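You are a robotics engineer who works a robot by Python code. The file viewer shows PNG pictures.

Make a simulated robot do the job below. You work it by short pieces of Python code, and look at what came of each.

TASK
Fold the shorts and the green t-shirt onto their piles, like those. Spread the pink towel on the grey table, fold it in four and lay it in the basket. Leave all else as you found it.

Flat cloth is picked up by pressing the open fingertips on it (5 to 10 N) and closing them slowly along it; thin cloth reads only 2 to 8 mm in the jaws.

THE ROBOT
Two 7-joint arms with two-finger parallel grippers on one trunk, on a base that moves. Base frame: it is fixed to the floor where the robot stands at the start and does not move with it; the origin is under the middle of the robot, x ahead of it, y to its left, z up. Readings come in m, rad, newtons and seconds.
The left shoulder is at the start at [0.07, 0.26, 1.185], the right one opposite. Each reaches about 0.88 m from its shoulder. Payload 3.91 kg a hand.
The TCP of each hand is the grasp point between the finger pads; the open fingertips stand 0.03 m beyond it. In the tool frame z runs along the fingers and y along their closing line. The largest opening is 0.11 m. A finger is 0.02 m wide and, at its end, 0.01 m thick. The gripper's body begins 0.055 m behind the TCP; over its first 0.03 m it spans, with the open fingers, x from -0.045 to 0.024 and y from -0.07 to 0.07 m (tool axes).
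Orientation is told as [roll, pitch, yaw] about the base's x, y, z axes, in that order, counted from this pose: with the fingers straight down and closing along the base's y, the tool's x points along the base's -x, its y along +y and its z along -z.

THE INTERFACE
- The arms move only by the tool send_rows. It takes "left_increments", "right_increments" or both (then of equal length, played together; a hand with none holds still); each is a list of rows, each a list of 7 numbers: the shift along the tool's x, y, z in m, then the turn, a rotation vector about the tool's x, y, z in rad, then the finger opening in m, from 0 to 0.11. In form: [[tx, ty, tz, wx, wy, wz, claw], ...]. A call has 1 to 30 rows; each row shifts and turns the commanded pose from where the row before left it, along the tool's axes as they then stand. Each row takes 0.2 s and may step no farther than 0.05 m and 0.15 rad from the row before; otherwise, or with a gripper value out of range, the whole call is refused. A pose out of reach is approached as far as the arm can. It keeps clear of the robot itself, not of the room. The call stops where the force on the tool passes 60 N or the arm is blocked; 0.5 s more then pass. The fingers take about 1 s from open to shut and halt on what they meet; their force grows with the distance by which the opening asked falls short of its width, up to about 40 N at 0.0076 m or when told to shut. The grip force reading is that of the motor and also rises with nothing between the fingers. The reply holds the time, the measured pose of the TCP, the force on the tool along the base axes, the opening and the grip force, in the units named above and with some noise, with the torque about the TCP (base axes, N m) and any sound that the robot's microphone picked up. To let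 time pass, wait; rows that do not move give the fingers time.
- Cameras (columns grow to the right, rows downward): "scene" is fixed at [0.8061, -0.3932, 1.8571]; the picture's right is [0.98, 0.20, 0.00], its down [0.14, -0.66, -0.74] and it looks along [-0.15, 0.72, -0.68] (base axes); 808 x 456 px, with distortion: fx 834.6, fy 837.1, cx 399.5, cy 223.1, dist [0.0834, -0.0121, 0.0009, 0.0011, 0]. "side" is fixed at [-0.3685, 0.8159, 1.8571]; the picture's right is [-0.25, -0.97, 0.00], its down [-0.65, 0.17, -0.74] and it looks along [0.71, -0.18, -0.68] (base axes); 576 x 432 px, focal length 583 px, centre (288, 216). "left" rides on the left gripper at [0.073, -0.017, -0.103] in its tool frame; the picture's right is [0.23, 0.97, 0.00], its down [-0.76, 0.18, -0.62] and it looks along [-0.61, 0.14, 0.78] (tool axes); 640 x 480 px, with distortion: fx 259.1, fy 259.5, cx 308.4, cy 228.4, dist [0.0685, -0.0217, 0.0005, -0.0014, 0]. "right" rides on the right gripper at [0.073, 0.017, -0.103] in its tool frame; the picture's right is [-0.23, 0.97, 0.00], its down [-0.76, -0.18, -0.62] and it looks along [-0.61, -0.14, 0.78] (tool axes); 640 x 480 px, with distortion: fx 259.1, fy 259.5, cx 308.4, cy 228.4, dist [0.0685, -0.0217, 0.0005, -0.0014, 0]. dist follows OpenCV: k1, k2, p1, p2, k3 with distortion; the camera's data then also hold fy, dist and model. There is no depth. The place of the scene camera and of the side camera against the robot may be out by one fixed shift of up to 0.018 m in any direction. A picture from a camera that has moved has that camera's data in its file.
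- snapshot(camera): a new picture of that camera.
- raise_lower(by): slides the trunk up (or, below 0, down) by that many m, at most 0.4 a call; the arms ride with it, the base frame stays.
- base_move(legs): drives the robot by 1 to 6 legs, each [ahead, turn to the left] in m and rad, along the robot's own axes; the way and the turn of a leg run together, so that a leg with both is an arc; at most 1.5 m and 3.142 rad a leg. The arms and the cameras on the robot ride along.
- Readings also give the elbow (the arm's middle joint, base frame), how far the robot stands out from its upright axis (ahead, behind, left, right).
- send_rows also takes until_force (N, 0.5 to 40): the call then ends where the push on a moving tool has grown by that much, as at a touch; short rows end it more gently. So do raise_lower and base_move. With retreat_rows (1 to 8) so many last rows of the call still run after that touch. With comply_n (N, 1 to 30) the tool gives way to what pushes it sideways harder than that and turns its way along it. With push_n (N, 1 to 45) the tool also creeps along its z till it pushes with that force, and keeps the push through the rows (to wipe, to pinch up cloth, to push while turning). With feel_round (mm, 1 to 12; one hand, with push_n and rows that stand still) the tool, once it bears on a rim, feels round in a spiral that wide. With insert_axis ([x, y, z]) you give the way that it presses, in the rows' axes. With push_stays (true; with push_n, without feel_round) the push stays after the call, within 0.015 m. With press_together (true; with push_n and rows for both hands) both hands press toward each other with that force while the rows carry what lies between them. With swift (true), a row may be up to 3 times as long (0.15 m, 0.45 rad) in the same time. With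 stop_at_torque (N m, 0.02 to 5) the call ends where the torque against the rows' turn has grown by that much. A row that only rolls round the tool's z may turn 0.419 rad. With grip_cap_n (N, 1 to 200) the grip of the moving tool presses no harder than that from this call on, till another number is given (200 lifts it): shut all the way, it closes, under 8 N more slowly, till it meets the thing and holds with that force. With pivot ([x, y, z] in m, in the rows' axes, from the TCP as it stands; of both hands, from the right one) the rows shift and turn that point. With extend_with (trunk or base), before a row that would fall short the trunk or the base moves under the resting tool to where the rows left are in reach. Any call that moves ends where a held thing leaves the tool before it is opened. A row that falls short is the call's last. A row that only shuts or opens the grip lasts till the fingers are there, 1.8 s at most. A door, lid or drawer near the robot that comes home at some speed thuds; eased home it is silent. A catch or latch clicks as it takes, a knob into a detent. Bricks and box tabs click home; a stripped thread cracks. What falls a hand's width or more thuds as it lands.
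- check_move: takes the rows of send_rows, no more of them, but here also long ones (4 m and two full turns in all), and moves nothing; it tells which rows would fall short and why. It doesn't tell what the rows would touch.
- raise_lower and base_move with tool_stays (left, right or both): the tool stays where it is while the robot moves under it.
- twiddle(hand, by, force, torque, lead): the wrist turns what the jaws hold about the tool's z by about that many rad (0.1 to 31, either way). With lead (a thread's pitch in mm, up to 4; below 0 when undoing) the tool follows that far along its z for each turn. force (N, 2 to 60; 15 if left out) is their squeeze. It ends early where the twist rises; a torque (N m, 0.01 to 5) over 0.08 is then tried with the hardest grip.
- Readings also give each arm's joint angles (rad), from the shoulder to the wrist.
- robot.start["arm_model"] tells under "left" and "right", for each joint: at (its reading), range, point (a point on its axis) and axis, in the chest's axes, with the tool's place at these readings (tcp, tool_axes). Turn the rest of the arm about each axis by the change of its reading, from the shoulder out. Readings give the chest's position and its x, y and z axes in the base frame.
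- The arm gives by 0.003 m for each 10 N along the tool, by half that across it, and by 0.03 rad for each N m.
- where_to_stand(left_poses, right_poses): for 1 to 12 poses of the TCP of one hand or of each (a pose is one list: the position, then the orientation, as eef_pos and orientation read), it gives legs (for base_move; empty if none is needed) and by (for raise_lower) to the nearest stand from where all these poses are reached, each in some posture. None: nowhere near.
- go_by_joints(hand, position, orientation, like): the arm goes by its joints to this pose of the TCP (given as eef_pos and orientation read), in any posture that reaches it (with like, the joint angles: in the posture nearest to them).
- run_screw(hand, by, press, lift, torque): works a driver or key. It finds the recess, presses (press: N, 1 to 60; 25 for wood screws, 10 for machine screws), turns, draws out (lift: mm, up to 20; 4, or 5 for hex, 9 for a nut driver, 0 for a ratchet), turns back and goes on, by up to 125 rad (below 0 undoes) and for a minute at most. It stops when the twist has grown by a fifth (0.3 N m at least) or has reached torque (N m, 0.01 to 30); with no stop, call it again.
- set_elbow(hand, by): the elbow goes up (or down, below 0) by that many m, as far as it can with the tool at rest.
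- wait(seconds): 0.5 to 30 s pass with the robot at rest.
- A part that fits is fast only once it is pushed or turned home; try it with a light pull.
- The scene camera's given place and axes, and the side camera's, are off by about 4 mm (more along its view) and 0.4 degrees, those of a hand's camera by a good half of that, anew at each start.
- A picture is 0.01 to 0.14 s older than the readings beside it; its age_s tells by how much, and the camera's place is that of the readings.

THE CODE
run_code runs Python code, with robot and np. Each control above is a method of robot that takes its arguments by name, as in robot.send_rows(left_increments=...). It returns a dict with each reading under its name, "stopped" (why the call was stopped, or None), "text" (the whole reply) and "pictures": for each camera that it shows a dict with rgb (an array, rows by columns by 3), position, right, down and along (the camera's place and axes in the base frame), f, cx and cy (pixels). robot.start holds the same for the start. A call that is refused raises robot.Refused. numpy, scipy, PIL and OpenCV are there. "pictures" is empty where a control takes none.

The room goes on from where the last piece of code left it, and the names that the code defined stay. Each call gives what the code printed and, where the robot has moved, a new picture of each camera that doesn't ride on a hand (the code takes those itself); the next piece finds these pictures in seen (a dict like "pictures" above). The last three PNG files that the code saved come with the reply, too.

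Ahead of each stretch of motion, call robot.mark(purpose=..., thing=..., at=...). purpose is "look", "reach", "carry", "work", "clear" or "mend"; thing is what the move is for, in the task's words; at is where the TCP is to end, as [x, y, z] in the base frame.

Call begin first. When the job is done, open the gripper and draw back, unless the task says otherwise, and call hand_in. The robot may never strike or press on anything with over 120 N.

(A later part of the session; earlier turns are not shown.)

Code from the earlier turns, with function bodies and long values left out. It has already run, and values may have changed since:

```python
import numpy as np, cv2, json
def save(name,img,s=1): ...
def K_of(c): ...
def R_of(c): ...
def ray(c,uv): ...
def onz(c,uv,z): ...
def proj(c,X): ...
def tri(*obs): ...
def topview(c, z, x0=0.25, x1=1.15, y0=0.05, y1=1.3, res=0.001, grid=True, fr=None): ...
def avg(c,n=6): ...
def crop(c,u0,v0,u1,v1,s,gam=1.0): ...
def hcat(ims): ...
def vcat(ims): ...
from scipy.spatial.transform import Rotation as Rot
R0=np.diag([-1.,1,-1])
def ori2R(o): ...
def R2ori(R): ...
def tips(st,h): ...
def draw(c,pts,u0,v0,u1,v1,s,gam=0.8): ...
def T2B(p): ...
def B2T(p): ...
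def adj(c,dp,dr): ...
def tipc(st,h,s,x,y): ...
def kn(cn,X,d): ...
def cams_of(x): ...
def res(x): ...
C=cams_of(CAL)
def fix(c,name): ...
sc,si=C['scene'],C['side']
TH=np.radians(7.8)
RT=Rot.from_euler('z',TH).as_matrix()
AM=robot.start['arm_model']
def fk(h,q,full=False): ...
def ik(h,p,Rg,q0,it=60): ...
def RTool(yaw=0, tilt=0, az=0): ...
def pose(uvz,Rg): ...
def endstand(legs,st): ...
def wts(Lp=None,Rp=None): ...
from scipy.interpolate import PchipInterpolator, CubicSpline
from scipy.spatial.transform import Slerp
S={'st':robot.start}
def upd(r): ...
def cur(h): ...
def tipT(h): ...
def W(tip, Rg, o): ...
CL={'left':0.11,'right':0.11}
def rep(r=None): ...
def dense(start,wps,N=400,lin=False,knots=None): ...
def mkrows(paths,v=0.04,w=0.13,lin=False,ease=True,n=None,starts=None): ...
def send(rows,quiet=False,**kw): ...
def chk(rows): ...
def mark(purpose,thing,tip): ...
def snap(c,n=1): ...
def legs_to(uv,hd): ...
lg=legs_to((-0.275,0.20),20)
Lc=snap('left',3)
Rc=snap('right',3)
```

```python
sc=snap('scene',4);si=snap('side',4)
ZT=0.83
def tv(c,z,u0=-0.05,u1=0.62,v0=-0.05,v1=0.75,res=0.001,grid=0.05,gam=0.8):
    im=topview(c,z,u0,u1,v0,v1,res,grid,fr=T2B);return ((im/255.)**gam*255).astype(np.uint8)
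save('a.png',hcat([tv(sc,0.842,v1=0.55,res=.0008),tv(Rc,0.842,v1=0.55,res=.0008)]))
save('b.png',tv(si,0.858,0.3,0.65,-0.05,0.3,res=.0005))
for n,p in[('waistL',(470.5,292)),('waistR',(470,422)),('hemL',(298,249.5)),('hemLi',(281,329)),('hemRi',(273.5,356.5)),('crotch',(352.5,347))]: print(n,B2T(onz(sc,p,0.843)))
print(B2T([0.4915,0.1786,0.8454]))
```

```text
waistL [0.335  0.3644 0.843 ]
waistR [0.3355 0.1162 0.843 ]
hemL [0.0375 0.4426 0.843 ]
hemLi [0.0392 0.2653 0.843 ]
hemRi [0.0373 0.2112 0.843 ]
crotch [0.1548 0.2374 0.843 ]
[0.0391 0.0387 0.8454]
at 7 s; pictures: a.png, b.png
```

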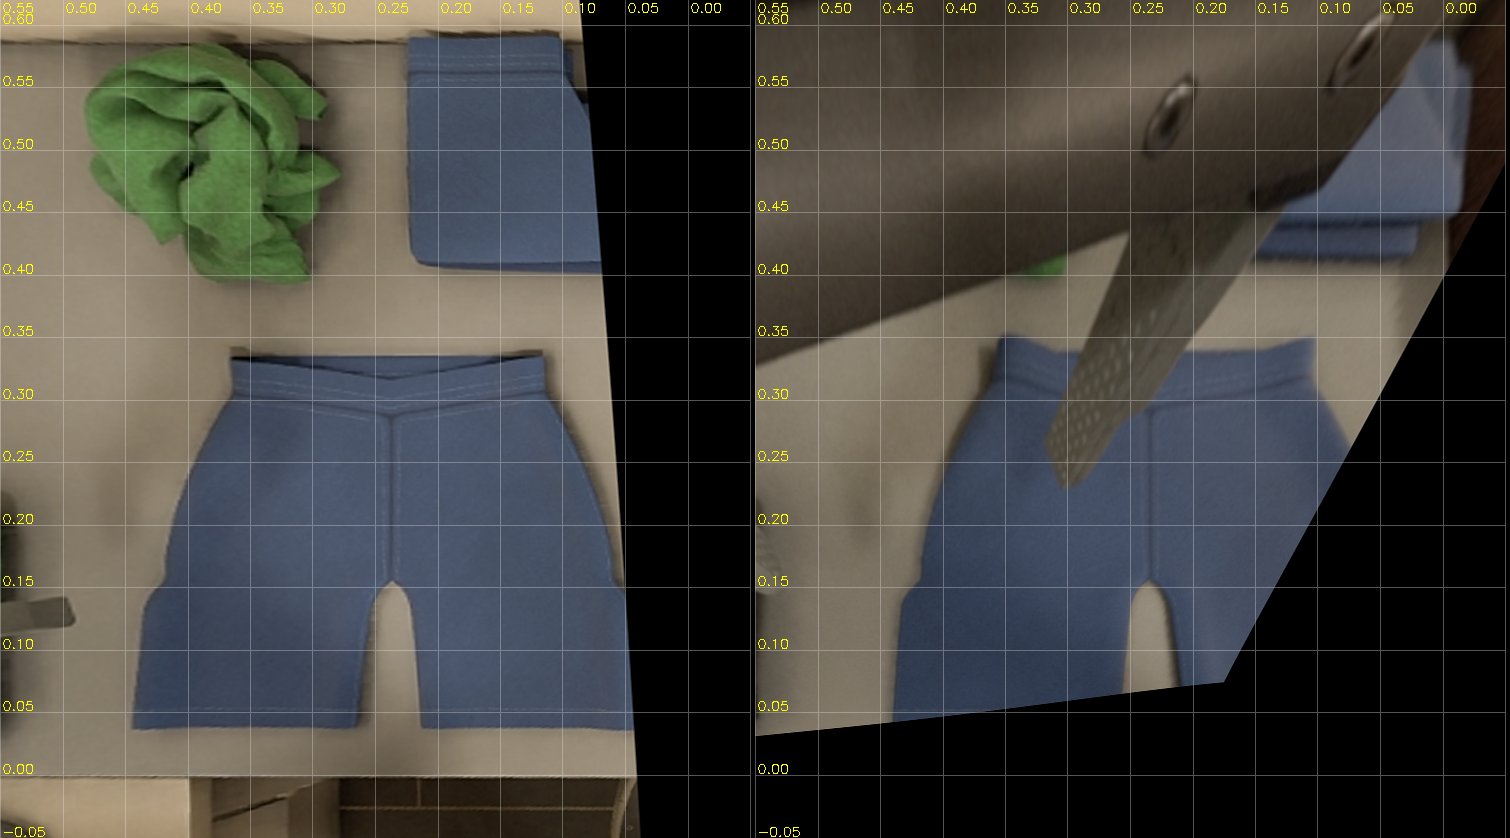

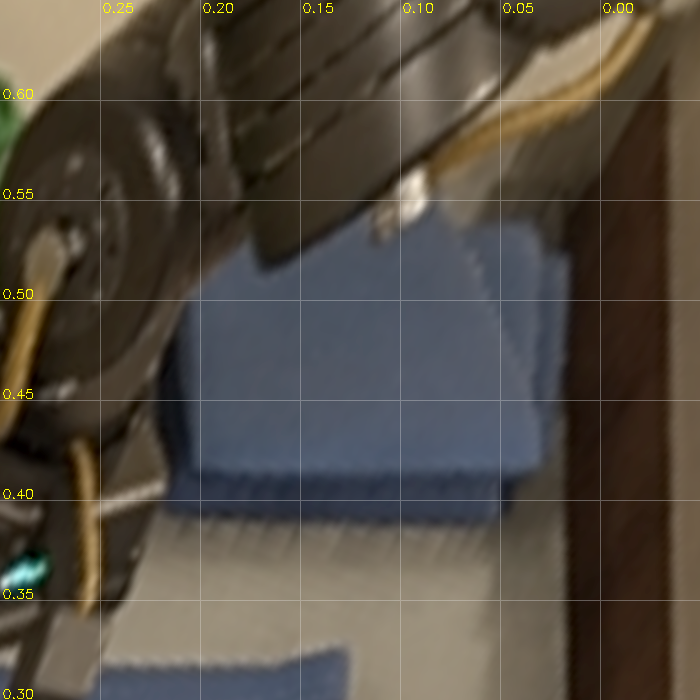

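```python
V=RTool(0)
A0=np.array([0.312,0.349,0.83]);B0=np.array([0.065,0.425,0.83])
up=lambda p,z:np.array([p[0],p[1],z])
app={'right':[W((0.27,0.36,0.92),V,0.05),W(up(A0,0.868),V,0.035)],'left':[W((0.045,0.50,0.95),RTool(3),0.05),W(up(B0,0.868),V,0.035)]}
def arc(p0,p1,h,Rs,o,n=8):
    p0=np.array(p0,float);p1=np.array(p1,float);out=[]
    for i in range(1,n+1):
        t=i/n;f=(1-np.cos(np.pi*t))/2
        p=p0+(p1-p0)*f;p[2]+=h*np.sin(np.pi*t);out.append(W(p,Rs(t),o))
    return out
fold={'right':arc((0.312,0.333,0.833),(0.312,0.150,0.85),0.06,lambda t:RTool(0,25*t,90),0),'left':arc((0.065,0.409,0.833),(0.065,0.074,0.85),0.115,lambda t:RTool(0,15*t,90),0)}
chk(mkrows({h:app[h]+fold[h] for h in app}))
print('counter',tri((C['R'],np.array((570,168))/1.6),(si,(0,0))) if 0 else '')
save('a.png',crop(si,340,90,500,220,7))
```

```text
check(24 rows,/1): left hand would fall short: row 8, 9, 10, 11, 12, 13, 14, 15, 16, 17, 18, 19, 20, 21, 22, 23, 24 (row 8: joint 2, 7 at its end (1 is at the shoulder); short by 0.03 m and 0.017 rad; no clear posture reaches the last pose from here; with extend_with the robot looks for a place from which the rows are in reach)
right hand would fall short: row 21, 22, 23, 24 (row 21: joint 3, 7 at its end (1 is at the shoulder); short by 0.015 m and 0.035 rad; another posture of the arm reaches the last pose; with extend_with the robot looks for a place from which the rows are in reach)
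counter
at 7 s; pictures: scene, side, a.png
```

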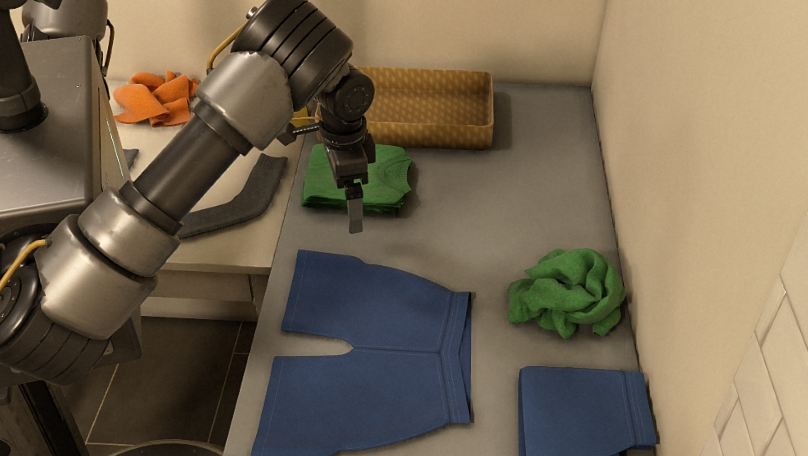

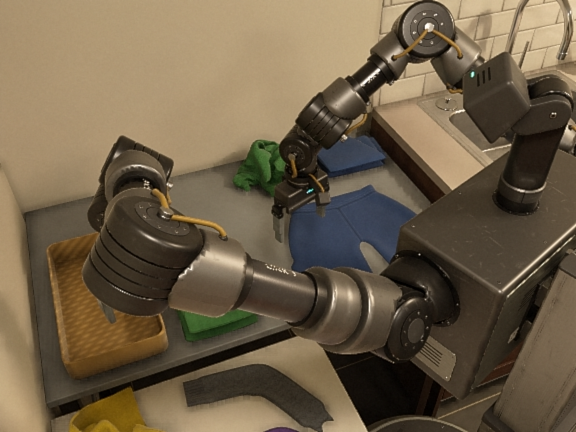

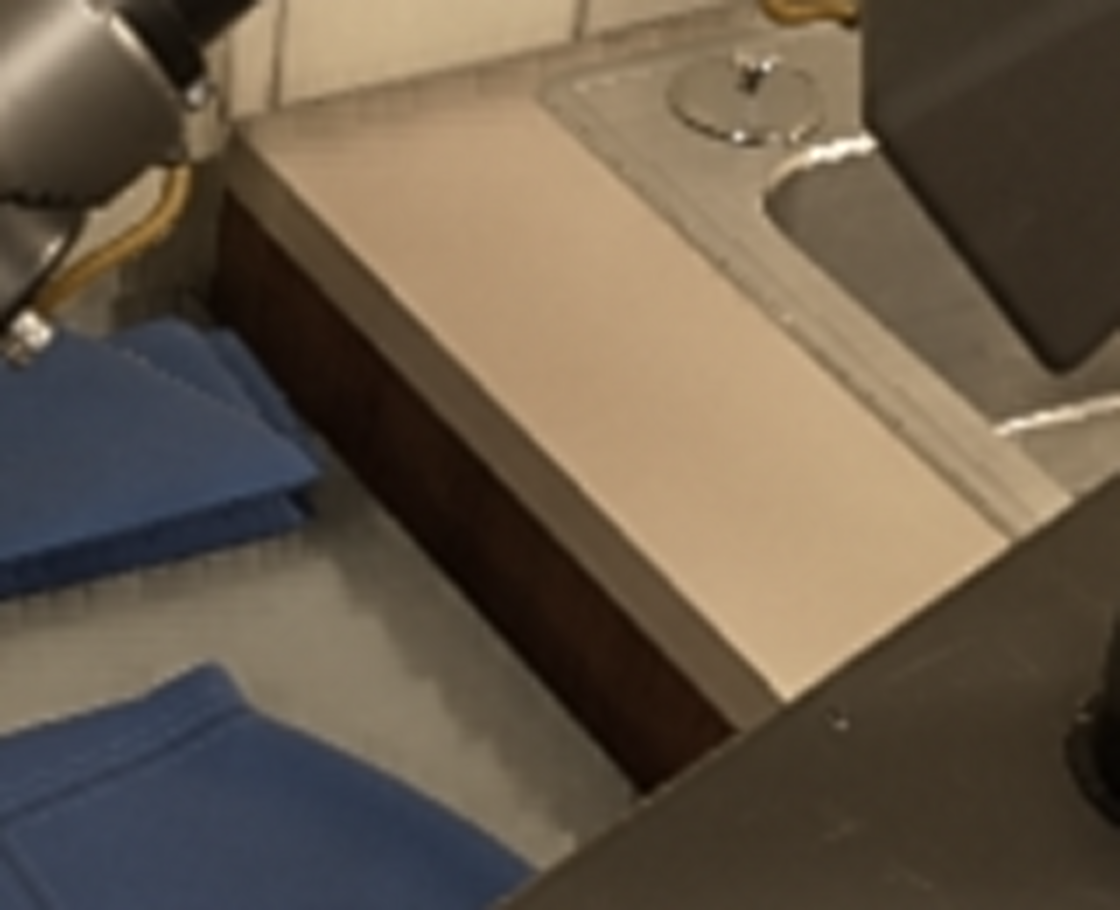

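```python
def rodr(a,t):
    K=np.array([[0,-a[2],a[1]],[a[2],0,-a[0]],[-a[1],a[0],0]])
    return np.eye(3)+np.sin(t)[:,None,None]*K+(1-np.cos(t))[:,None,None]*(K@K)
MD={h:dict(p=np.array(AM[h]['point']),a=np.array(AM[h]['axis'])/np.linalg.norm(AM[h]['axis'],axis=1)[:,None],at=np.array(AM[h]['at']),tcp=np.array(AM[h]['tcp']),R=Rot.from_matrix(np.array(AM[h]['tool_axes']).T).as_matrix(),lo=np.array(AM[h]['range'])[:,0],hi=np.array(AM[h]['range'])[:,1]) for h in('left','right')}
def bfk(h,Q):
    m=MD[h];n=len(Q);Rm=np.tile(np.eye(3),(n,1,1));t=np.zeros((n,3));pts=[];axs=[]
    for i in range(7):
        p=m['p'][i];pts.append(Rm@p+t);axs.append(Rm@m['a'][i]);Ri=rodr(m['a'][i],Q[:,i]-m['at'][i])
        t=t+np.einsum('nij,nj->ni',Rm,p-Ri@p);Rm=Rm@Ri
    return Rm@m['tcp']+t,Rm@m['R'],np.stack(pts,1),np.stack(axs,1)
def bik(h,p,Rg,Q,it=40,ctr=0.0):
    m=MD[h];Q=Q.copy();mid=(m['lo']+m['hi'])/2
    for k in range(it):
        pp,Rt,pts,axs=bfk(h,Q)
        e=np.hstack([p-pp,0.3*Rot.from_matrix(Rg@Rt.transpose(0,2,1)).as_rotvec()])
        J=np.concatenate([np.cross(axs,pp[:,None]-pts),0.3*axs],2).transpose(0,2,1)
        Ji=J.transpose(0,2,1)@np.linalg.inv(J@J.transpose(0,2,1)+4e-4*np.eye(6))
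        dq=np.einsum('nij,nj->ni',Ji,e)
        if ctr and k<it-4:
            g=ctr*(np.exp(-(Q-m['lo'])/0.15)-np.exp(-(m['hi']-Q)/0.15));dq+=g-np.einsum('nij,nj->ni',Ji@J,g)
        dq*=np.minimum(1,0.4/(np.abs(dq).max(1,keepdims=True)+1e-9));Q=np.clip(Q+dq,m['lo'],m['hi'])
    pp,Rt,pts,axs=bfk(h,Q);e=np.hstack([p-pp,0.3*Rot.from_matrix(Rg@Rt.transpose(0,2,1)).as_rotvec()])
    return Q,np.linalg.norm(e,axis=1),pts
def chest(stand=None,dz=0):
    if stand is None:
        st=S['st'];return np.array(st['chest position'])+[0,0,dz],np.array(st['chest axes']).T
    return T2B([stand[0],stand[1],1.1846+dz]),Rot.from_euler('z',np.radians(stand[2])+TH).as_matrix()
def marg(h,Q): return np.minimum(Q-MD[h]['lo'],MD[h]['hi']-Q).min(1)
rng=np.random.default_rng(0)
def sols(h,w,ch,n=150):
    c,Rc_=ch;m=MD[h];Q=rng.uniform(m['lo'],m['hi'],(n,7))
    Q,e,pts=bik(h,Rc_.T@(w[0]-c),Rc_.T@w[1],Q,45,0.1);ok=e<1e-3
    return Q[ok],pts[ok]@Rc_.T+c
def track(h,wps,ch,Q0=None,n=150,it=12):
    c,Rc_=ch
    Q=sols(h,wps[0],ch,n)[0] if Q0 is None else np.atleast_2d(np.array(Q0,float))
    if len(Q)==0:return None
    mg=np.full(len(Q),9.);Qs=[];Ps=[]
    for w in wps:
        Q,e,pts=bik(h,Rc_.T@(w[0]-c),Rc_.T@w[1],Q,it,0.1);mg=np.minimum(mg,np.where(e<2e-3,marg(h,Q),-e));Qs.append(Q);Ps.append(pts@Rc_.T+c)
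    i=np.argmax(mg);return mg[i],np.array(Qs)[:,i],np.array(Ps)[:,i]
def reyaw(wps,d): return [(w[0],w[1]@Rot.from_euler('z',-d,degrees=True).as_matrix(),w[2]) for w in wps]
for dz in(-0.1,0,0.1,0.2):
  for h in('left','right'):
    for d in(0,180):
        t=track(h,reyaw(fold[h],d),chest(None,dz))
        if t: print(dz,h,d,round(t[0],2),t[1][0].round(2),t[1][-1].round(2),B2T(t[2][0,3]).round(2),B2T(t[2][-1,3]).round(2))
        else: print(dz,h,d,None)
```

```text
-0.1 left 0 -0.22 [ 2.16  0.13 -1.95  2.22 -1.03  0.3  -3.  ] [ 2.32 -0.4  -1.83  1.46 -1.05  0.69 -2.79] [0.01 0.59 1.28] [0.01 0.38 1.31]
-0.1 left 180 -0.22 [ 2.09  0.16 -1.86  2.22 -1.13  0.29  0.13] [ 2.27 -0.4  -1.8   1.44 -1.14  0.65  0.31] [0.01 0.6  1.26] [0.02 0.39 1.3 ]
-0.1 right 0 -0.04 [ 2.09 -0.   -2.39  1.44 -0.74  0.6  -2.86] [ 2.21  0.68 -2.54  1.95 -0.46  0.28 -3.  ] [0.2  0.11 1.25] [ 0.2  -0.15  1.25]
-0.1 right 180 0.42 [ 1.98  0.07 -2.14  1.39 -1.05  0.49  0.12] [ 1.98  0.83 -2.09  1.93 -0.84  0.23 -0.08] [0.22 0.09 1.22] [ 0.22 -0.19  1.18]
0 left 0 -0.25 [ 2.07 -0.03 -2.28  2.19 -0.75  0.06 -3.  ] [ 1.75 -0.4  -1.87  1.33 -1.42  0.28 -2.91] [0.04 0.54 1.35] [0.08 0.41 1.24]
0 left 180 -0.25 [ 1.84  0.11 -1.96  2.18 -1.16  0.03  0.11] [ 1.72 -0.4  -1.85  1.32 -1.47  0.25  0.22] [0.05 0.6  1.27] [0.08 0.41 1.23]
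0 right 0 -0.06 [ 1.88 -0.01 -2.39  1.39 -0.75  0.43 -2.91] [ 1.99  0.62 -2.57  1.88 -0.29  0.15 -3.  ] [0.22 0.12 1.28] [ 0.24 -0.12  1.29]
0 right 180 0.43 [ 1.77  0.06 -2.13  1.33 -1.02  0.32  0.08] [ 1.72  0.82 -2.07  1.86 -0.74  0.08 -0.2 ] [0.24 0.1  1.24] [ 0.23 -0.18  1.21]
0.1 left 0 None
0.1 left 180 -0.27 [ 1.53  0.12 -1.96  2.03 -1.26 -0.21 -0.03] [ 1.31 -0.4  -2.    1.11 -1.47 -0.04  0.1 ] [0.06 0.6  1.26] [0.07 0.41 1.18]
0.1 right 0 0.06 [ 1.35  0.09 -1.63  1.03 -1.33 -0.13  2.84] [ 1.16  0.82 -1.5   1.67 -0.96 -0.1   2.64] [0.23 0.1  1.2 ] [ 0.21 -0.18  1.17]
0.1 right 180 0.44 [ 1.55  0.04 -2.12  1.16 -1.    0.19 -0.04] [ 1.46  0.78 -2.03  1.7  -0.64 -0.   -0.35] [0.24 0.11 1.26] [ 0.24 -0.16  1.24]
0.2 left 0 -0.14 [ 0.03 -0.2  -0.26  1.85 -0.58 -1.98  0.47] [ 0.32 -0.4  -1.29  0.93  0.04 -1.79  0.94] [-0.23  0.4   1.02] [-0.12  0.34  1.07]
0.2 left 180 -0.14 [ 0.02 -0.21 -0.25  1.85 -0.6  -1.99 -2.66] [ 0.32 -0.4  -1.28  0.93  0.03 -1.78 -2.2 ] [-0.22  0.4   1.02] [-0.12  0.34  1.07]
0.2 right 0 0.28 [ 1.18 -0.01 -1.65  0.7  -1.17 -0.17  2.6 ] [ 0.96  0.72 -1.47  1.42 -0.82 -0.11  2.42] [0.2  0.12 1.24] [ 0.2  -0.16  1.21]
0.2 right 180 0.38 [ 1.24 -0.02 -1.88  0.77 -1.08 -0.   -0.39] [ 1.12  0.72 -1.78  1.44 -0.65 -0.04 -0.6 ] [0.21 0.13 1.25] [ 0.22 -0.15  1.24]
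at 7 s; pictures: none, as the robot has not moved
```

```python
def wsmap(h,z,Rg,xs,ys,n=24):
    m=MD[h];G=np.array([[x,y,z] for x in xs for y in ys]);p=np.repeat(G,n,0)
    Q=rng.uniform(m['lo'],m['hi'],(len(p),7));Q[:,1]=rng.uniform(-.4,1.4,len(p));Q[:,6]=0
    Q,e,pts=bik(h,p,Rg,Q,50,0.1)
    mg=np.where((e<2e-3)&(pts[:,3,2]>z+0.15),np.minimum(Q-m['lo'],m['hi']-Q)[:,:6].min(1),-1).reshape(len(G),n).max(1)
    return mg.reshape(len(xs),len(ys))
xs=np.arange(0.75,0.15,-0.05);ys=np.arange(0.7,-0.36,-0.05)
Rv=Rot.from_euler('z',180,degrees=True).as_matrix()@R0
for z in(-0.2,-0.33,-0.48,0.0):
    M=wsmap('left',z,Rv,xs,ys);print('TCP z rel chest',z);print('     '+' '.join('%3d'%round(y*100) for y in ys))
    for x,row in zip(xs,M):print('%.2f '%x+' '.join('  .' if v<0 else '%3d'%round(np.degrees(v)) for v in row))
```

```text
TCP z rel chest -0.2
      70  65  60  55  50  45  40  35  30  25  20  15  10   5   0  -5 -10 -15 -20 -25 -30 -35
0.75   .   .   .   .   .   .   .  15  15  15  15  11   .   .   .   .   .   .   .   .   .   .
0.70   .   .   .   .  13  12  11   3   7   7   6   8  11   2   .   .   .   .   .   .   .   .
0.65   .   .  13  11  13  17  18  16  16  16  18  16  16  13   5   0   .   .   .   .   .   .
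0.60  16  12  14  18  21  17  16  17  17  18  18  21  21  20  13   4   .   .   .   .   .   .
0.55  12  20  21  24  22  20  15  17  18  18  20  23  20  24  18  10   1   .   .   .   .   .
0.50  21  22  27  23  24  18  14  16  19  20  23  23  20  24  20  14   5   .   .   .   .   .
0.45  22  22  28  24  21  19  14  16  19  20  20  21  23  24  22  15   7   .   .   .   .   .
0.40  27  24  29  24  24  16  16  12  10   9  11  13  18  23  21  15   7   0   .   .   .   .
0.35  35  32  34  26  18  11   6   2   0   .   0   4   8  14  20  13   6   .   .   .   .   .
0.30  24  32  27  18  10   3   .   .   .   .   .   .   .   6  13  11   4   .   .   .   .   .
0.25  34  31  22  12   4   .   .   .   .   .   .   .   .   .   7   6   1   .   .   .   .   .
0.20  35  27  17   7   .   .   .   .   .   .   .   .   .   .   2   1   .   .   .   .   .   .
TCP z rel chest -0.33
      70  65  60  55  50  45  40  35  30  25  20  15  10   5   0  -5 -10 -15 -20 -25 -30 -35
0.75   .   .   .   .   .   .   .   .   .   .   .   .   .   .   .   .   .   .   .   .   .   .
0.70   .   .   .   .  16  19  22  19  19  15  11  12  14   9   .   .   .   .   .   .   .   .
0.65   .   .  20  22  18  19  19  19  21  19  20  21  19  12   5   1   .   .   .   .   .   .
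0.60   .  21  19  19  19  23  21  20  20  23  22  23  22  20  13   2   .   .   .   .   .   .
0.55  21  18  21  24  24  21  21  20  22  20  23  24  19  22  17  10   .   .   .   .   .   .
0.50  19  24  20  23  23  20  21  21  21  23  23  21  23  21  19  13   5   .   .   .   .   .
0.45  21  23  26  24  24  20  20  21  21  23  20  24  23  22  19  13   6   .   .   .   .   .
0.40  25  20  24  21  26  20  19  18  16  16  17  20  20  24  19  12   6   .   .   .   .   .
0.35  24  32  31  27  24  17  12   9   6   6   7  10  14  20  17  10   4   .   .   .   .   .
0.30  40  38  30  24  16  10   4   0   .   .   .   1   6  12  12   7   1   .   .   .   .   .
0.25  32  36  27  18  10   3   .   .   .   .   .   .   .   5   7   2   .   .   .   .   .   .
0.20  37  32  23  13   5   .   .   .   .   .   .   .   .   .   .   .   .   .   .   .   .   .
TCP z rel chest -0.48
      70  65  60  55  50  45  40  35  30  25  20  15  10   5   0  -5 -10 -15 -20 -25 -30 -35
0.75   .   .   .   .   .   .   .   .   .   .   .   .   .   .   .   .   .   .   .   .   .   .
0.70   .   .   .   .   .   .   .   .   .   .   .   .   .   .   .   .   .   .   .   .   .   .
0.65   .   .   .   .   9  31  29  31  29  22  23  18  17  10   .   .   .   .   .   .   .   .
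0.60   .   .   .  32  29  28  29  28  25  21  21  24  21  14   9   2   .   .   .   .   .   .
0.55   .  25  31  30  28  23  28  29  22  28  24  23  26  20  13   5   .   .   .   .   .   .
0.50  28  31  25  29  29  29  22  23  29  26  27  27  26  24  18  11   2   .   .   .   .   .
0.45  25  30  32  32  31  27  24  23  22  26  26  26  24  25  19  13   5   .   .   .   .   .
0.40  35  35  31  25  32  29  27  29  27  26  22  25  23  24  19  13   7   .   .   .   .   .
0.35  37  30  31  33  33  29  24  26  26  25  21  21  23  23  17  12   5   3   .   .   .   .
0.30  36  36  34  37  34  28  24  21  19  18  20  20  20  20  15   9   3   .   .   .   .   .
0.25  43  43  38  36  29  23  18  14  12  12  13  16  18  17  11   6   0   .   .   .   .   .
0.20  54  48  33  31  24  18  13  10   7   7   8  11  14  11   6   1   .   .   .   .   .   .
TCP z rel chest 0.0
      70  65  60  55  50  45  40  35  30  25  20  15  10   5   0  -5 -10 -15 -20 -25 -30 -35
0.75   .   .   .   .   .   .   .   .   .   .   .   .   .   .   .   .   .   .   .   .   .   .
0.70   .   .   .   .   .   .   .   .   .   .   .   .   .   .   .   .   .   .   .   .   .   .
0.65   .   .   .   .   .   .   .   .   .   .   .   .   .   .   .   .   .   .   .   .   .   .
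0.60   .   .   0   .   6  10  11  10   9   8  10  11  11   8   3   .   .   .   .   .   .   .
0.55   1   2  11  18  19  19  18  13  10  13  15  17  19  19  12   4   .   .   .   .   .   .
0.50   9  20  22  23  21  20  15   9  12  15  18  20  22  24  18  10   2   .   .   .   .   .
0.45  24  26  23  23  22  15  13   9  13  17  21  22  22  24  22  15   6   .   .   .   .   .
0.40  24  24  25  23  19  15  11   8  12  16  18  20  24  25  25  18  10   1   .   .   .   .
0.35  23  25  23  24  17  12  10  11  11  11  12  15  19  23  25  19  12   4   .   .   .   .
0.30  23  23  25  22  16  12   9   5   3   3   4   7  11  17  24  20  12   5   .   .   .   .
0.25  22  22  23  17  15   8   2   .   .   .   .   0   5  11  18  19  13   5   .   .   .   .
0.20  22  23  23  18  10   3   .   .   .   .   .   .   .   6  13  18  12   6   .   .   .   .
at 7 s; pictures: none, as the robot has not moved
```

```python
def foldpaths(tiltA=30,tiltB=0):
    fa=arc((0.312,0.333,0.833),(0.312,0.150,0.85),0.06,lambda t:RTool(180,tiltA*min(1,2*t),90),0)
    fb=arc((0.075,0.408,0.833),(0.075,0.076,0.85),0.115,lambda t:RTool(180,tiltB*max(0,2*t-1),90),0)
    return fa,fb
fa,fb=foldpaths()
for dz in(0.1,0.15,0.2):
  for hd in(-10,-15,-20):
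    out=[]
    for h,f,p0 in(('right',fa,A0),('left',fb,B0)):
        t=track(h,[W(up(p0,0.833),RTool(180),0)]+f[:4],chest((-0.267,0.195,19.6),dz))
        q=t[1][-1];mg=[t[0]]
        for a in np.linspace(19.6,hd,8):
            t2=track(h,[f[3]],chest((-0.267,0.195,a),dz),q);q=t2[1][-1];mg.append(t2[0])
        t3=track(h,f[3:],chest((-0.267,0.195,hd),dz),q)
        out.append((h,round(t[0],2),round(min(mg[1:]),2),round(t3[0],2)))
        if dz==0.15 and hd==-15: print(h,t[1][0].round(2),t[1][-1].round(2),t3[1][0].round(2),t3[1][-1].round(2),'\n',B2T(t3[2][-1,3:6]).round(2))
    print(dz,hd,out)
```

```text
0.1 -10 [('right', np.float64(0.31), np.float64(0.25), np.float64(0.25)), ('left', np.float64(0.13), np.float64(0.13), np.float64(0.13))]
0.1 -15 [('right', np.float64(0.32), np.float64(0.08), np.float64(0.08)), ('left', np.float64(0.13), np.float64(0.04), np.float64(0.05))]
0.1 -20 [('right', np.float64(0.31), np.float64(-0.06), np.float64(-0.06)), ('left', np.float64(0.13), np.float64(-0.02), np.float64(-0.02))]
0.15 -10 [('right', np.float64(0.26), np.float64(0.2), np.float64(0.2)), ('left', np.float64(0.12), np.float64(0.12), np.float64(0.14))]
right [ 1.26 -0.14 -1.83  0.59 -1.2   0.   -0.45] [ 1.19  0.65 -1.57  1.59 -0.84 -0.11 -0.42] [ 1.33 -0.39 -2.02  0.54 -0.78  0.54 -0.67] [ 1.27 -0.22 -2.05  0.61 -0.72  0.55 -0.77] 
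 [[ 0.09 -0.06  1.21]
 [ 0.28  0.03  1.11]
 [ 0.31  0.04  1.04]]
left [ 1.27  0.24 -1.96  1.83 -1.2  -0.39 -0.34] [ 1.61 -0.28 -1.93  1.83 -1.2  -0.05  0.18] [ 1.7   0.16 -2.16  2.39 -1.07 -0.31  0.8 ] [ 1.43 -0.19 -2.14  1.7  -1.04 -0.2   0.57] 
 [[0.19 0.24 1.27]
 [0.09 0.07 1.15]
 [0.08 0.08 1.07]]
0.15 -15 [('right', np.float64(0.26), np.float64(0.0), np.float64(0.01)), ('left', np.float64(0.12), np.float64(0.12), np.float64(0.13))]
0.15 -20 [('right', np.float64(0.26), np.float64(-0.1), np.float64(-0.09)), ('left', np.float64(0.12), np.float64(0.05), np.float64(0.05))]
0.2 -10 [('right', np.float64(0.15), np.float64(0.04), np.float64(0.08)), ('left', np.float64(0.13), np.float64(0.13), np.float64(0.15))]
0.2 -15 [('right', np.float64(0.14), np.float64(-0.05), np.float64(-0.04)), ('left', np.float64(0.13), np.float64(0.13), np.float64(0.22))]
0.2 -20 [('right', np.float64(0.14), np.float64(-0.13), np.float64(-0.13)), ('left', np.float64(0.13), np.float64(0.13), np.float64(0.16))]
at 7 s; pictures: none, as the robot has not moved
```

```python
def gbj(h,w,like=None):
    kw={} if like is None else {'like':[float(x) for x in like]}
    r=upd(robot.go_by_joints(hand=h,position=[float(x) for x in w[0]],orientation=[float(x) for x in R2ori(w[1])],**kw));rep(r);return r
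def best(h,w,ch=None,q0=None):
    t=track(h,[w,w,w],ch or chest(),q0);return t[1][-1],t[0]
A0=np.array([0.312,0.349,0.83]);B0=np.array([0.075,0.424,0.83]);V=RTool(180)
mark('reach','shorts',up(A0,0.94))
r=upd(robot.raise_lower(by=0.12))
wR=W(up(A0,0.94),V,0.11);q,m=best('right',wR,None,[1.4,-0.05,-1.9,0.9,-1.15,0.05,-0.3]);print(q,m)
gbj('right',wR,q)
mark('reach','shorts',up(B0,0.94))
wL=W(up(B0,0.94),V,0.11);q,m=best('left',wL,None,[1.4,0.2,-1.96,1.9,-1.2,-0.3,-0.2]);print(q,m)
try: gbj('left',wL,q)
except robot.Refused as e: print('REF',e)
Lc=snap('left',3);Rc=snap('right',3);save('a.png',hcat([Lc['rgb'],Rc['rgb']]),1.25)
```

```text
[ 1.6093 -0.0322 -1.987   1.0692 -1.2172  0.2303 -0.0944] 0.17246336423416797
t 12.3 stopped None base [-0.2669  0.1948] 19.6 chest z 1.3045
  left tip [-0.0226  0.7783  1.1839] ori [ 0.   0.  19.6] F [0.0, -0.1, 0.0] open 0.11 grip 0.2 elb [-0.27  0.77  1.53] q [-0.4   2.28  0.39  1.96 -1.18  0.55  2.35]
  right tip [0.3118 0.3492 0.9397] ori [  0.    0.1 179.9] F [0.1, 0.0, 0.2] open 0.11 grip 0.0 elb [0.23 0.14 1.3 ] q [ 1.6  -0.03 -1.96  1.06 -1.24  0.21 -0.11]
[ 1.6896  0.1984 -2.0181  2.0883 -1.1431 -0.1011 -0.0709] 0.23618744809551173
t 16.9 stopped None base [-0.2669  0.1948] 19.6 chest z 1.3056
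  left tip [0.0747 0.4242 0.9401] ori [   0.    -0.1 -180. ] F [-0.2, -0.2, 0.0] open 0.11 grip 0.0 elb [0.05 0.64 1.33] q [ 1.67  0.2  -2.    2.09 -1.17 -0.1  -0.08]
  right tip [0.3118 0.3491 0.9398] ori [   0.     0.1 -179.9] F [0.0, -0.2, 0.1] open 0.11 grip 0.1 elb [0.22 0.14 1.3 ] q [ 1.6  -0.03 -1.96  1.06 -1.24  0.21 -0.11]
at 17 s; pictures: scene, side, a.png
```

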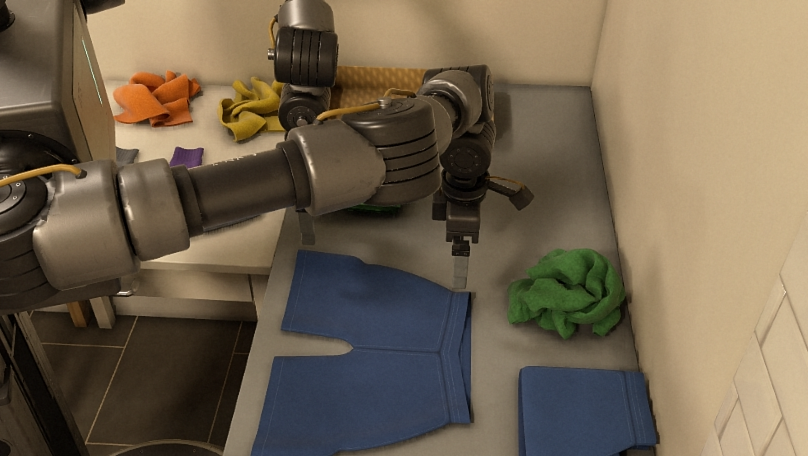

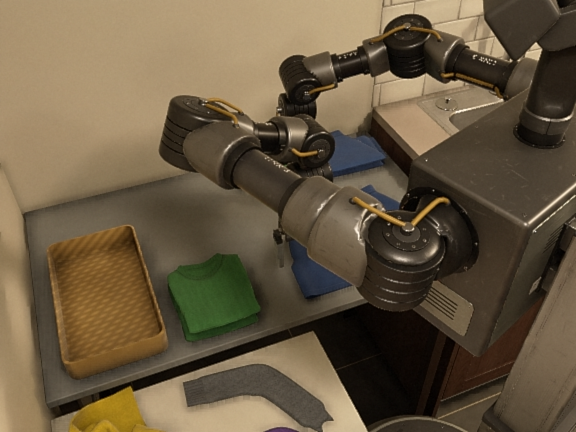

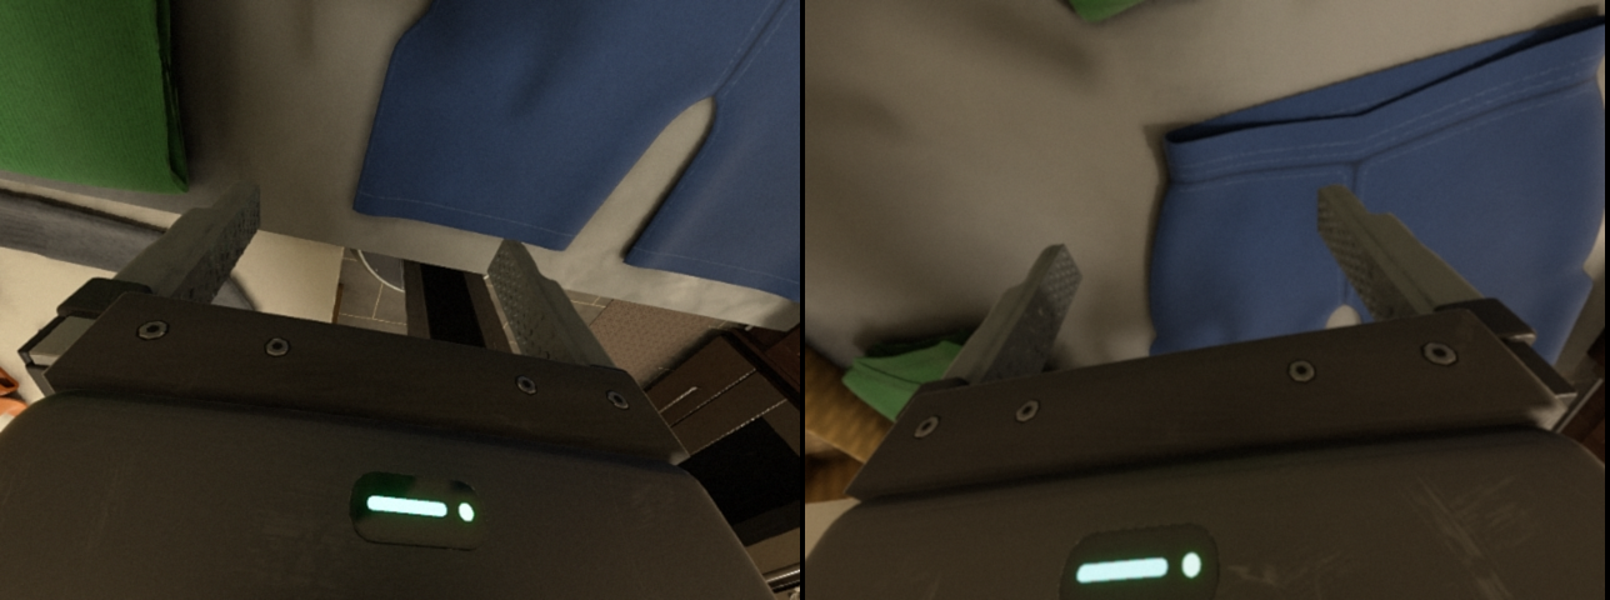

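```python
save('a.png',hcat([tv(Lc,0.84,0.0,0.25,0.2,0.5,res=.0004),tv(Rc,0.843,0.15,0.4,0.15,0.45,res=.0004)]))
print(B2T(tri((Lc,(354/1.25,209/1.25)),(sc,(298,249.5)))[0]),B2T(tri((Rc,((1166-805)/1.25,137/1.25)),(sc,(470.5,292)))[0]))
fa,fb=foldpaths()
dn={'right':[W(up(A0,0.87),V,0.035),W(up(A0,0.835),V,0.035)],'left':[W(up(B0,0.87),V,0.035),W(up(B0,0.835),V,0.035)]}
chk(mkrows({'right':dn['right']+fa[:4],'left':dn['left']+fb[:4]}))
```

```text
[0.0382 0.4382 0.8475] [0.3337 0.359  0.8494]
check(11 rows,/1): every row is in reach
at 17 s; pictures: scene, side, a.png
```

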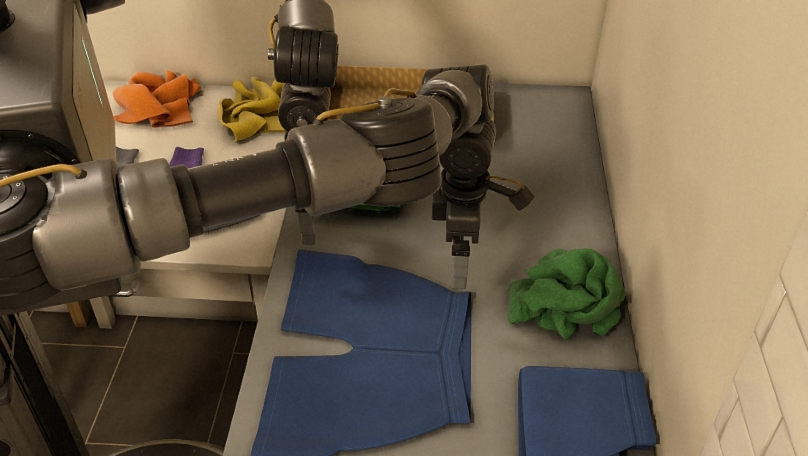

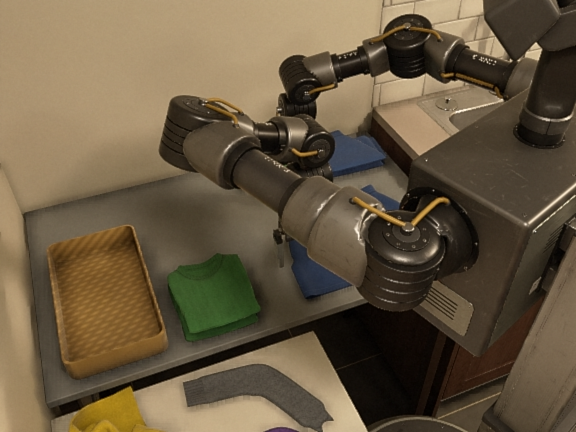

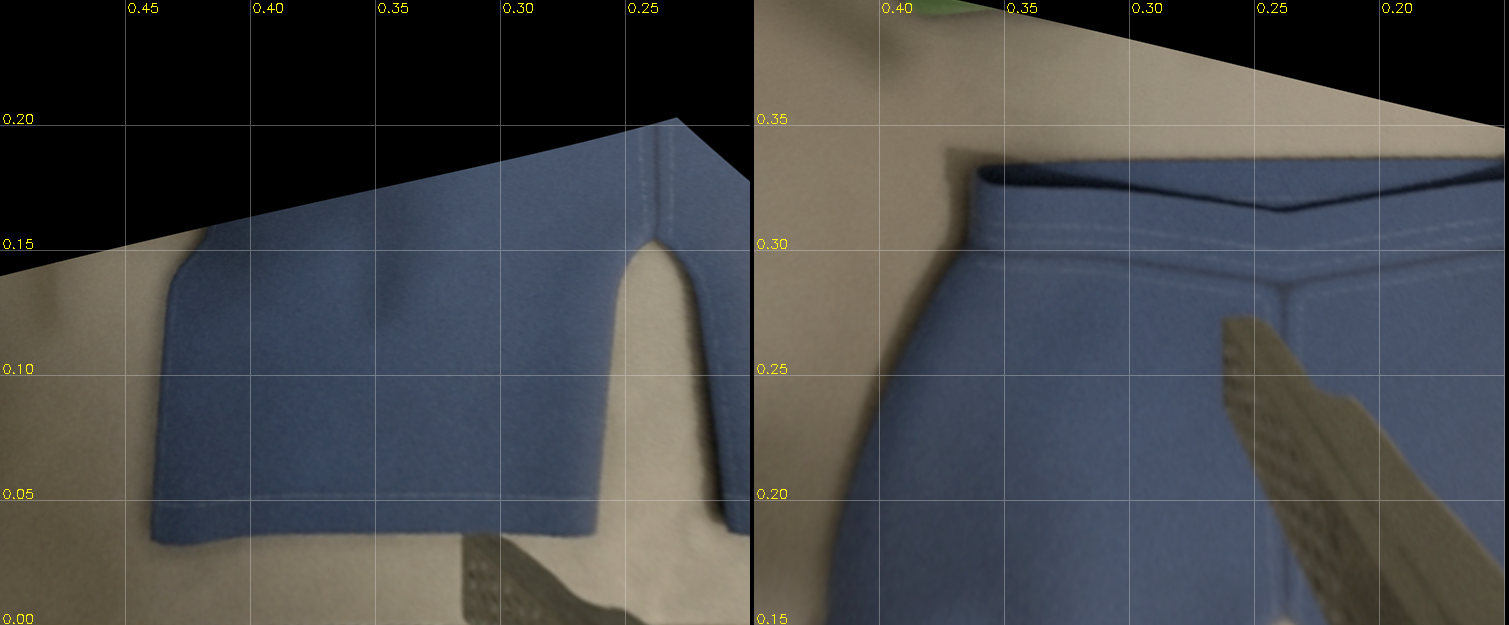

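```python
A0=np.array([0.310,0.348,0.83]);B0=np.array([0.072,0.422,0.83])
mark('reach','shorts',A0)
send(mkrows({'right':[W(up(A0,0.88),V,0.04),W(up(A0,0.848),V,0.04)],'left':[W(up(B0,0.88),V,0.04),W(up(B0,0.848),V,0.04)]},v=0.03))
r=send({h:[[0,0,0.002,0,0,0,0.04]]*3+[[0,0,0,0,0,0,0.04]]*3 for h in('left','right')},push_n=7)
Lc=snap('left');Rc=snap('right');save('a.png',hcat([Lc['rgb'],Rc['rgb']]),1.25)
```

```text
t 18.5 stopped None base [-0.2669  0.1948] 19.6 chest z 1.3055
  left tip [0.0725 0.4224 0.8473] ori [  -0.1    0.3 -180. ] F [-0.1, -0.2, 0.4] open 0.0394 grip 0.0 elb [0.05 0.63 1.25] q [ 1.47  0.18 -2.08  1.92 -1.1  -0.28 -0.21]
  right tip [0.3101 0.3479 0.8477] ori [   0.     0.  -179.9] F [0.1, 0.2, 0.3] open 0.0406 grip 0.0 elb [0.21 0.15 1.24] q [ 1.43 -0.09 -2.05  0.87 -1.12  0.18 -0.19]
  # left joints allow a turn about the tool's z of: [2.793, -3.142]
  # right joints allow a turn about the tool's z of: [3.665, -3.142]
t 20.0 stopped None base [-0.2669  0.1948] 19.6 chest z 1.3054
  left tip [0.0728 0.4219 0.8422] ori [  0.2   0.5 179.9] F [-0.1, 1.0, 6.2] open 0.0394 grip 0.0 elb [0.05 0.63 1.25] q [ 1.46  0.18 -2.09  1.91 -1.09 -0.28 -0.23]
  right tip [0.3103 0.348  0.8427] ori [   0.4    0.2 -179.9] F [0.1, -0.3, 6.9] open 0.0406 grip 0.6 elb [0.21 0.16 1.23] q [ 1.42 -0.1  -2.06  0.84 -1.12  0.18 -0.2 ]
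  # left joints allow a turn about the tool's z of: [2.793, -3.316]
  # right joints allow a turn about the tool's z of: [6.109, -3.142]
at 20 s; pictures: scene, side, a.png
```

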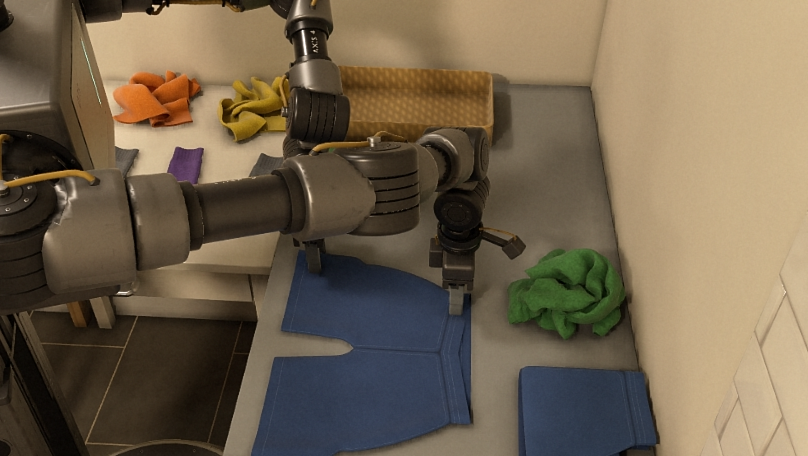

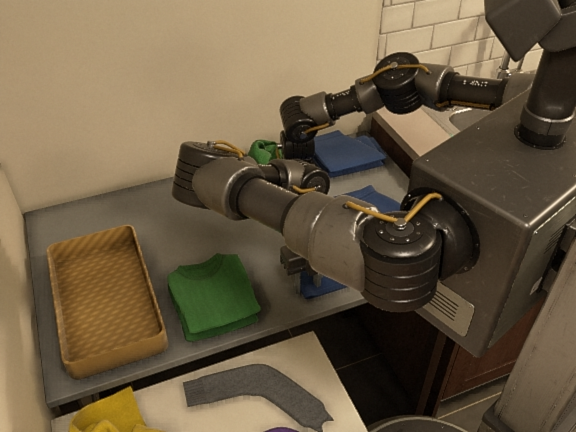

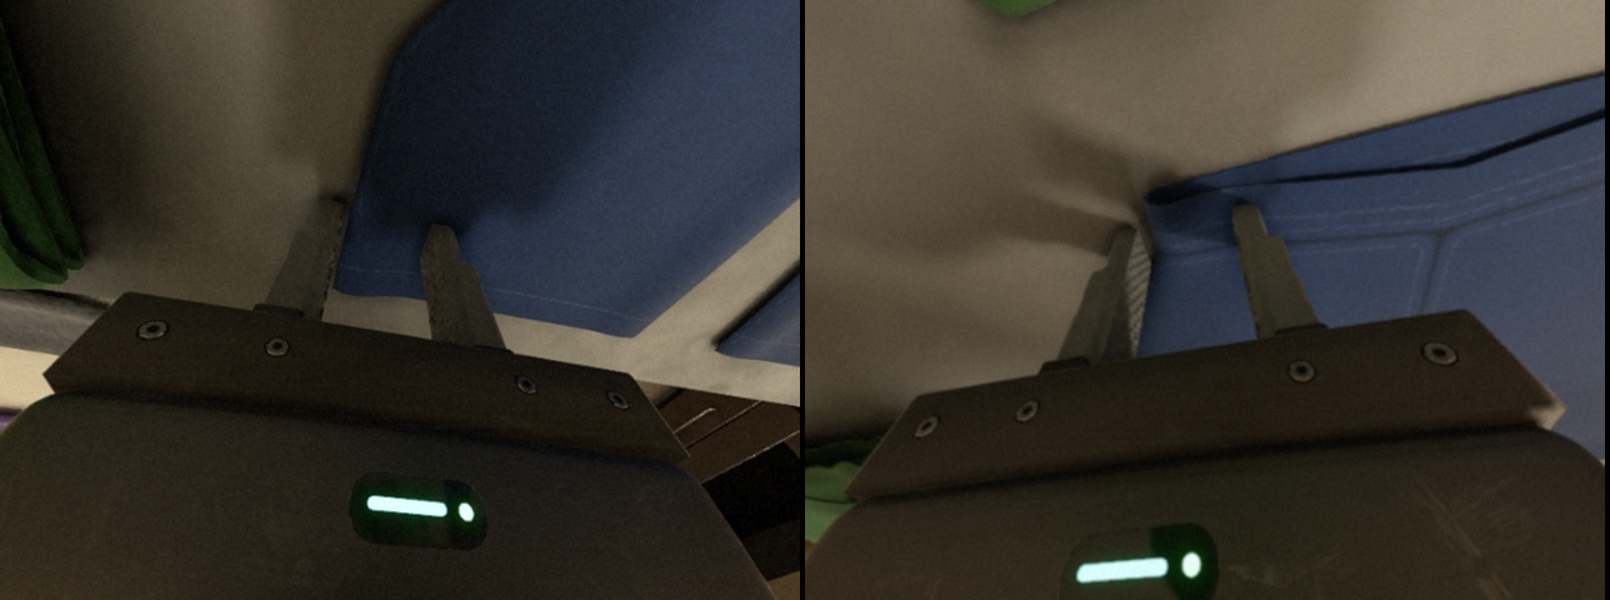

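```python
def closerows(o0,shift,n=None):
    n=n or int(np.ceil(o0/0.005));os_=np.linspace(o0,0,n+1)[1:]
    return [[0,shift/n,0,0,0,0,float(o)] for o in os_]+[[0,0,0,0,0,0,0.0]]*2
r=send({h:closerows(0.04,0.014) for h in('left','right')},push_n=7)
Lc=snap('left');Rc=snap('right');save('a.png',hcat([crop(Lc,180,60,460,300,2.8),crop(Rc,180,60,460,300,2.8)]))
```

```text
t 22.2 stopped None base [-0.2669  0.1948] 19.6 chest z 1.3055
  left tip [0.0729 0.4078 0.8429] ori [  -0.1    0.6 -180. ] F [0.7, 1.5, 7.4] open 0.0059 grip 4.6 elb [0.05 0.61 1.25] q [ 1.45  0.14 -2.08  1.9  -1.11 -0.29 -0.19]
  right tip [0.309  0.3355 0.843 ] ori [  -0.1   -0.1 -179.8] F [-1.4, 1.7, 6.7] open 0.0086 grip 18.2 elb [0.22 0.14 1.24] q [ 1.42 -0.05 -2.04  0.93 -1.11  0.15 -0.18]
  # left joints allow a turn about the tool's z of: [2.967, -3.142]
  # right joints allow a turn about the tool's z of: [3.491, -3.142]
at 22 s; pictures: scene, side, a.png
```

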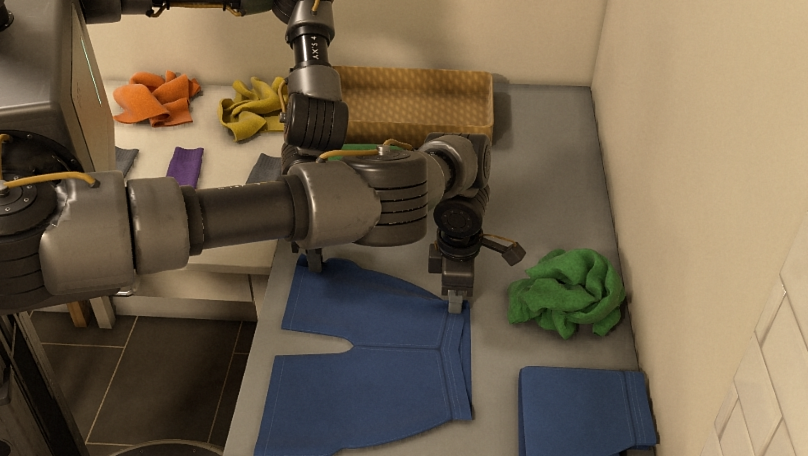

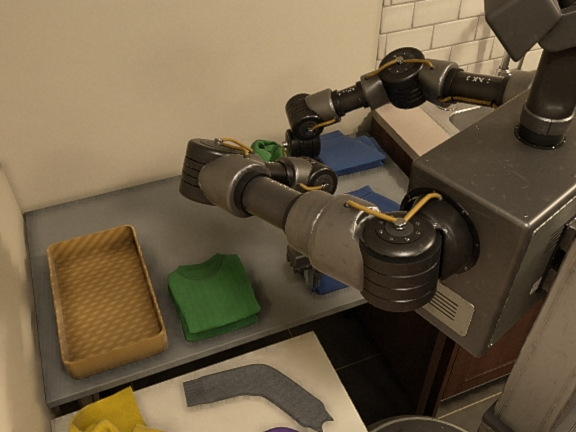

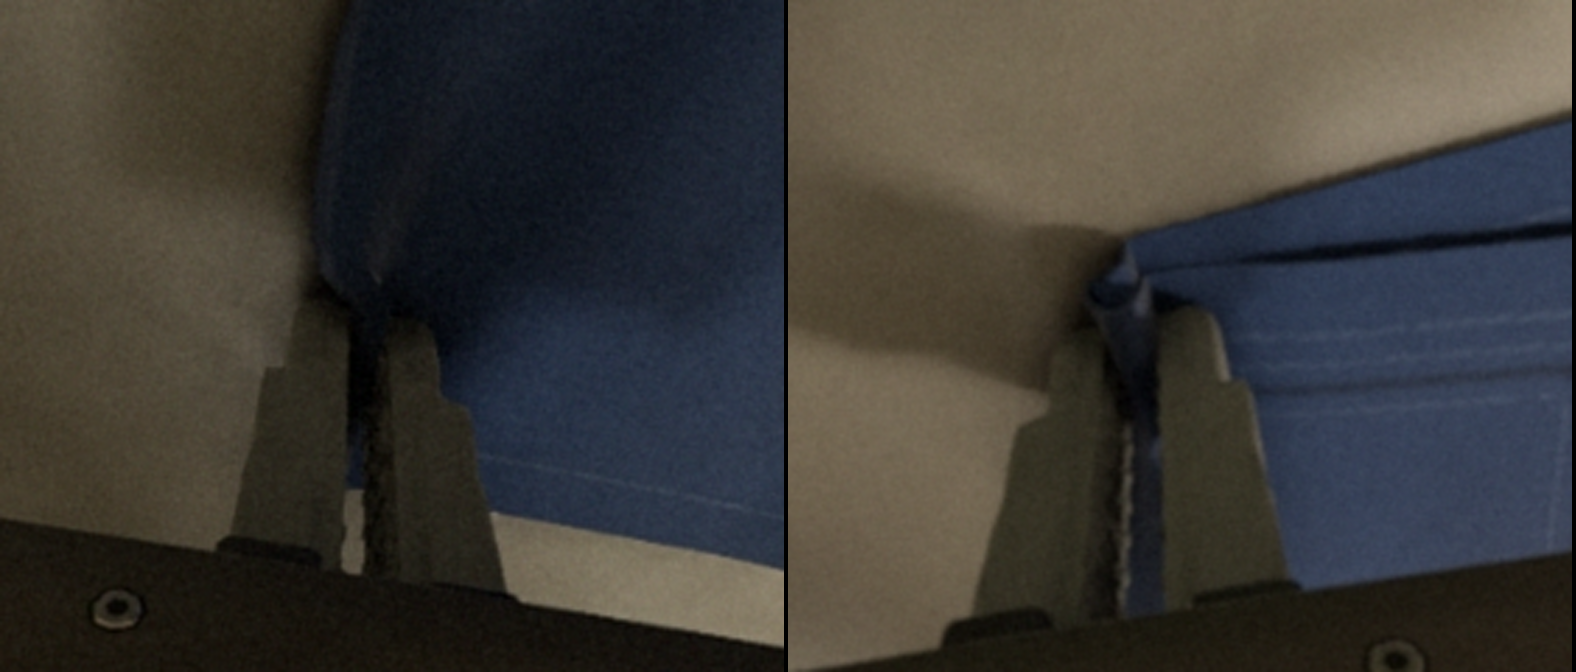

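```python
ZT=0.839
fa=arc((0.309,0.3355,0.844),(0.309,0.154,0.858),0.065,lambda t:RTool(180,30*min(1,2*t),90),0)
fb=arc((0.073,0.408,0.844),(0.073,0.080,0.858),0.125,lambda t:RTool(180),0)
mark('work','shorts',(0.309,0.245,0.916))
rows=mkrows({'right':fa[:4],'left':fb[:4]},v=0.025,w=0.08)
r=send(rows)
Lc=snap('left');Rc=snap('right');save('a.png',hcat([Lc['rgb'],Rc['rgb']]),1.25)
```

```text
t 24.9 stopped None base [-0.2669  0.1948] 19.6 chest z 1.3053
  left tip [0.0737 0.2445 0.9742] ori [   0.1   -0.3 -180. ] F [0.4, 0.3, 0.0] open 0.0031 grip 39.6 elb [0.09 0.46 1.35] q [ 1.73 -0.26 -1.86  1.89 -1.21  0.05  0.22]
  right tip [0.3094 0.2428 0.913 ] ori [-29.8  -0.1 179.7] F [0.1, 0.5, 0.5] open 0.0059 grip 7.3 elb [ 0.25 -0.12  1.25] q [ 1.41  0.66 -1.81  1.69 -0.74 -0.04 -0.26]
  # left joints allow a turn about the tool's z of: [3.316, -2.793]
  # right joints allow a turn about the tool's z of: [3.491, -2.967]
at 25 s; pictures: scene, side, a.png
```

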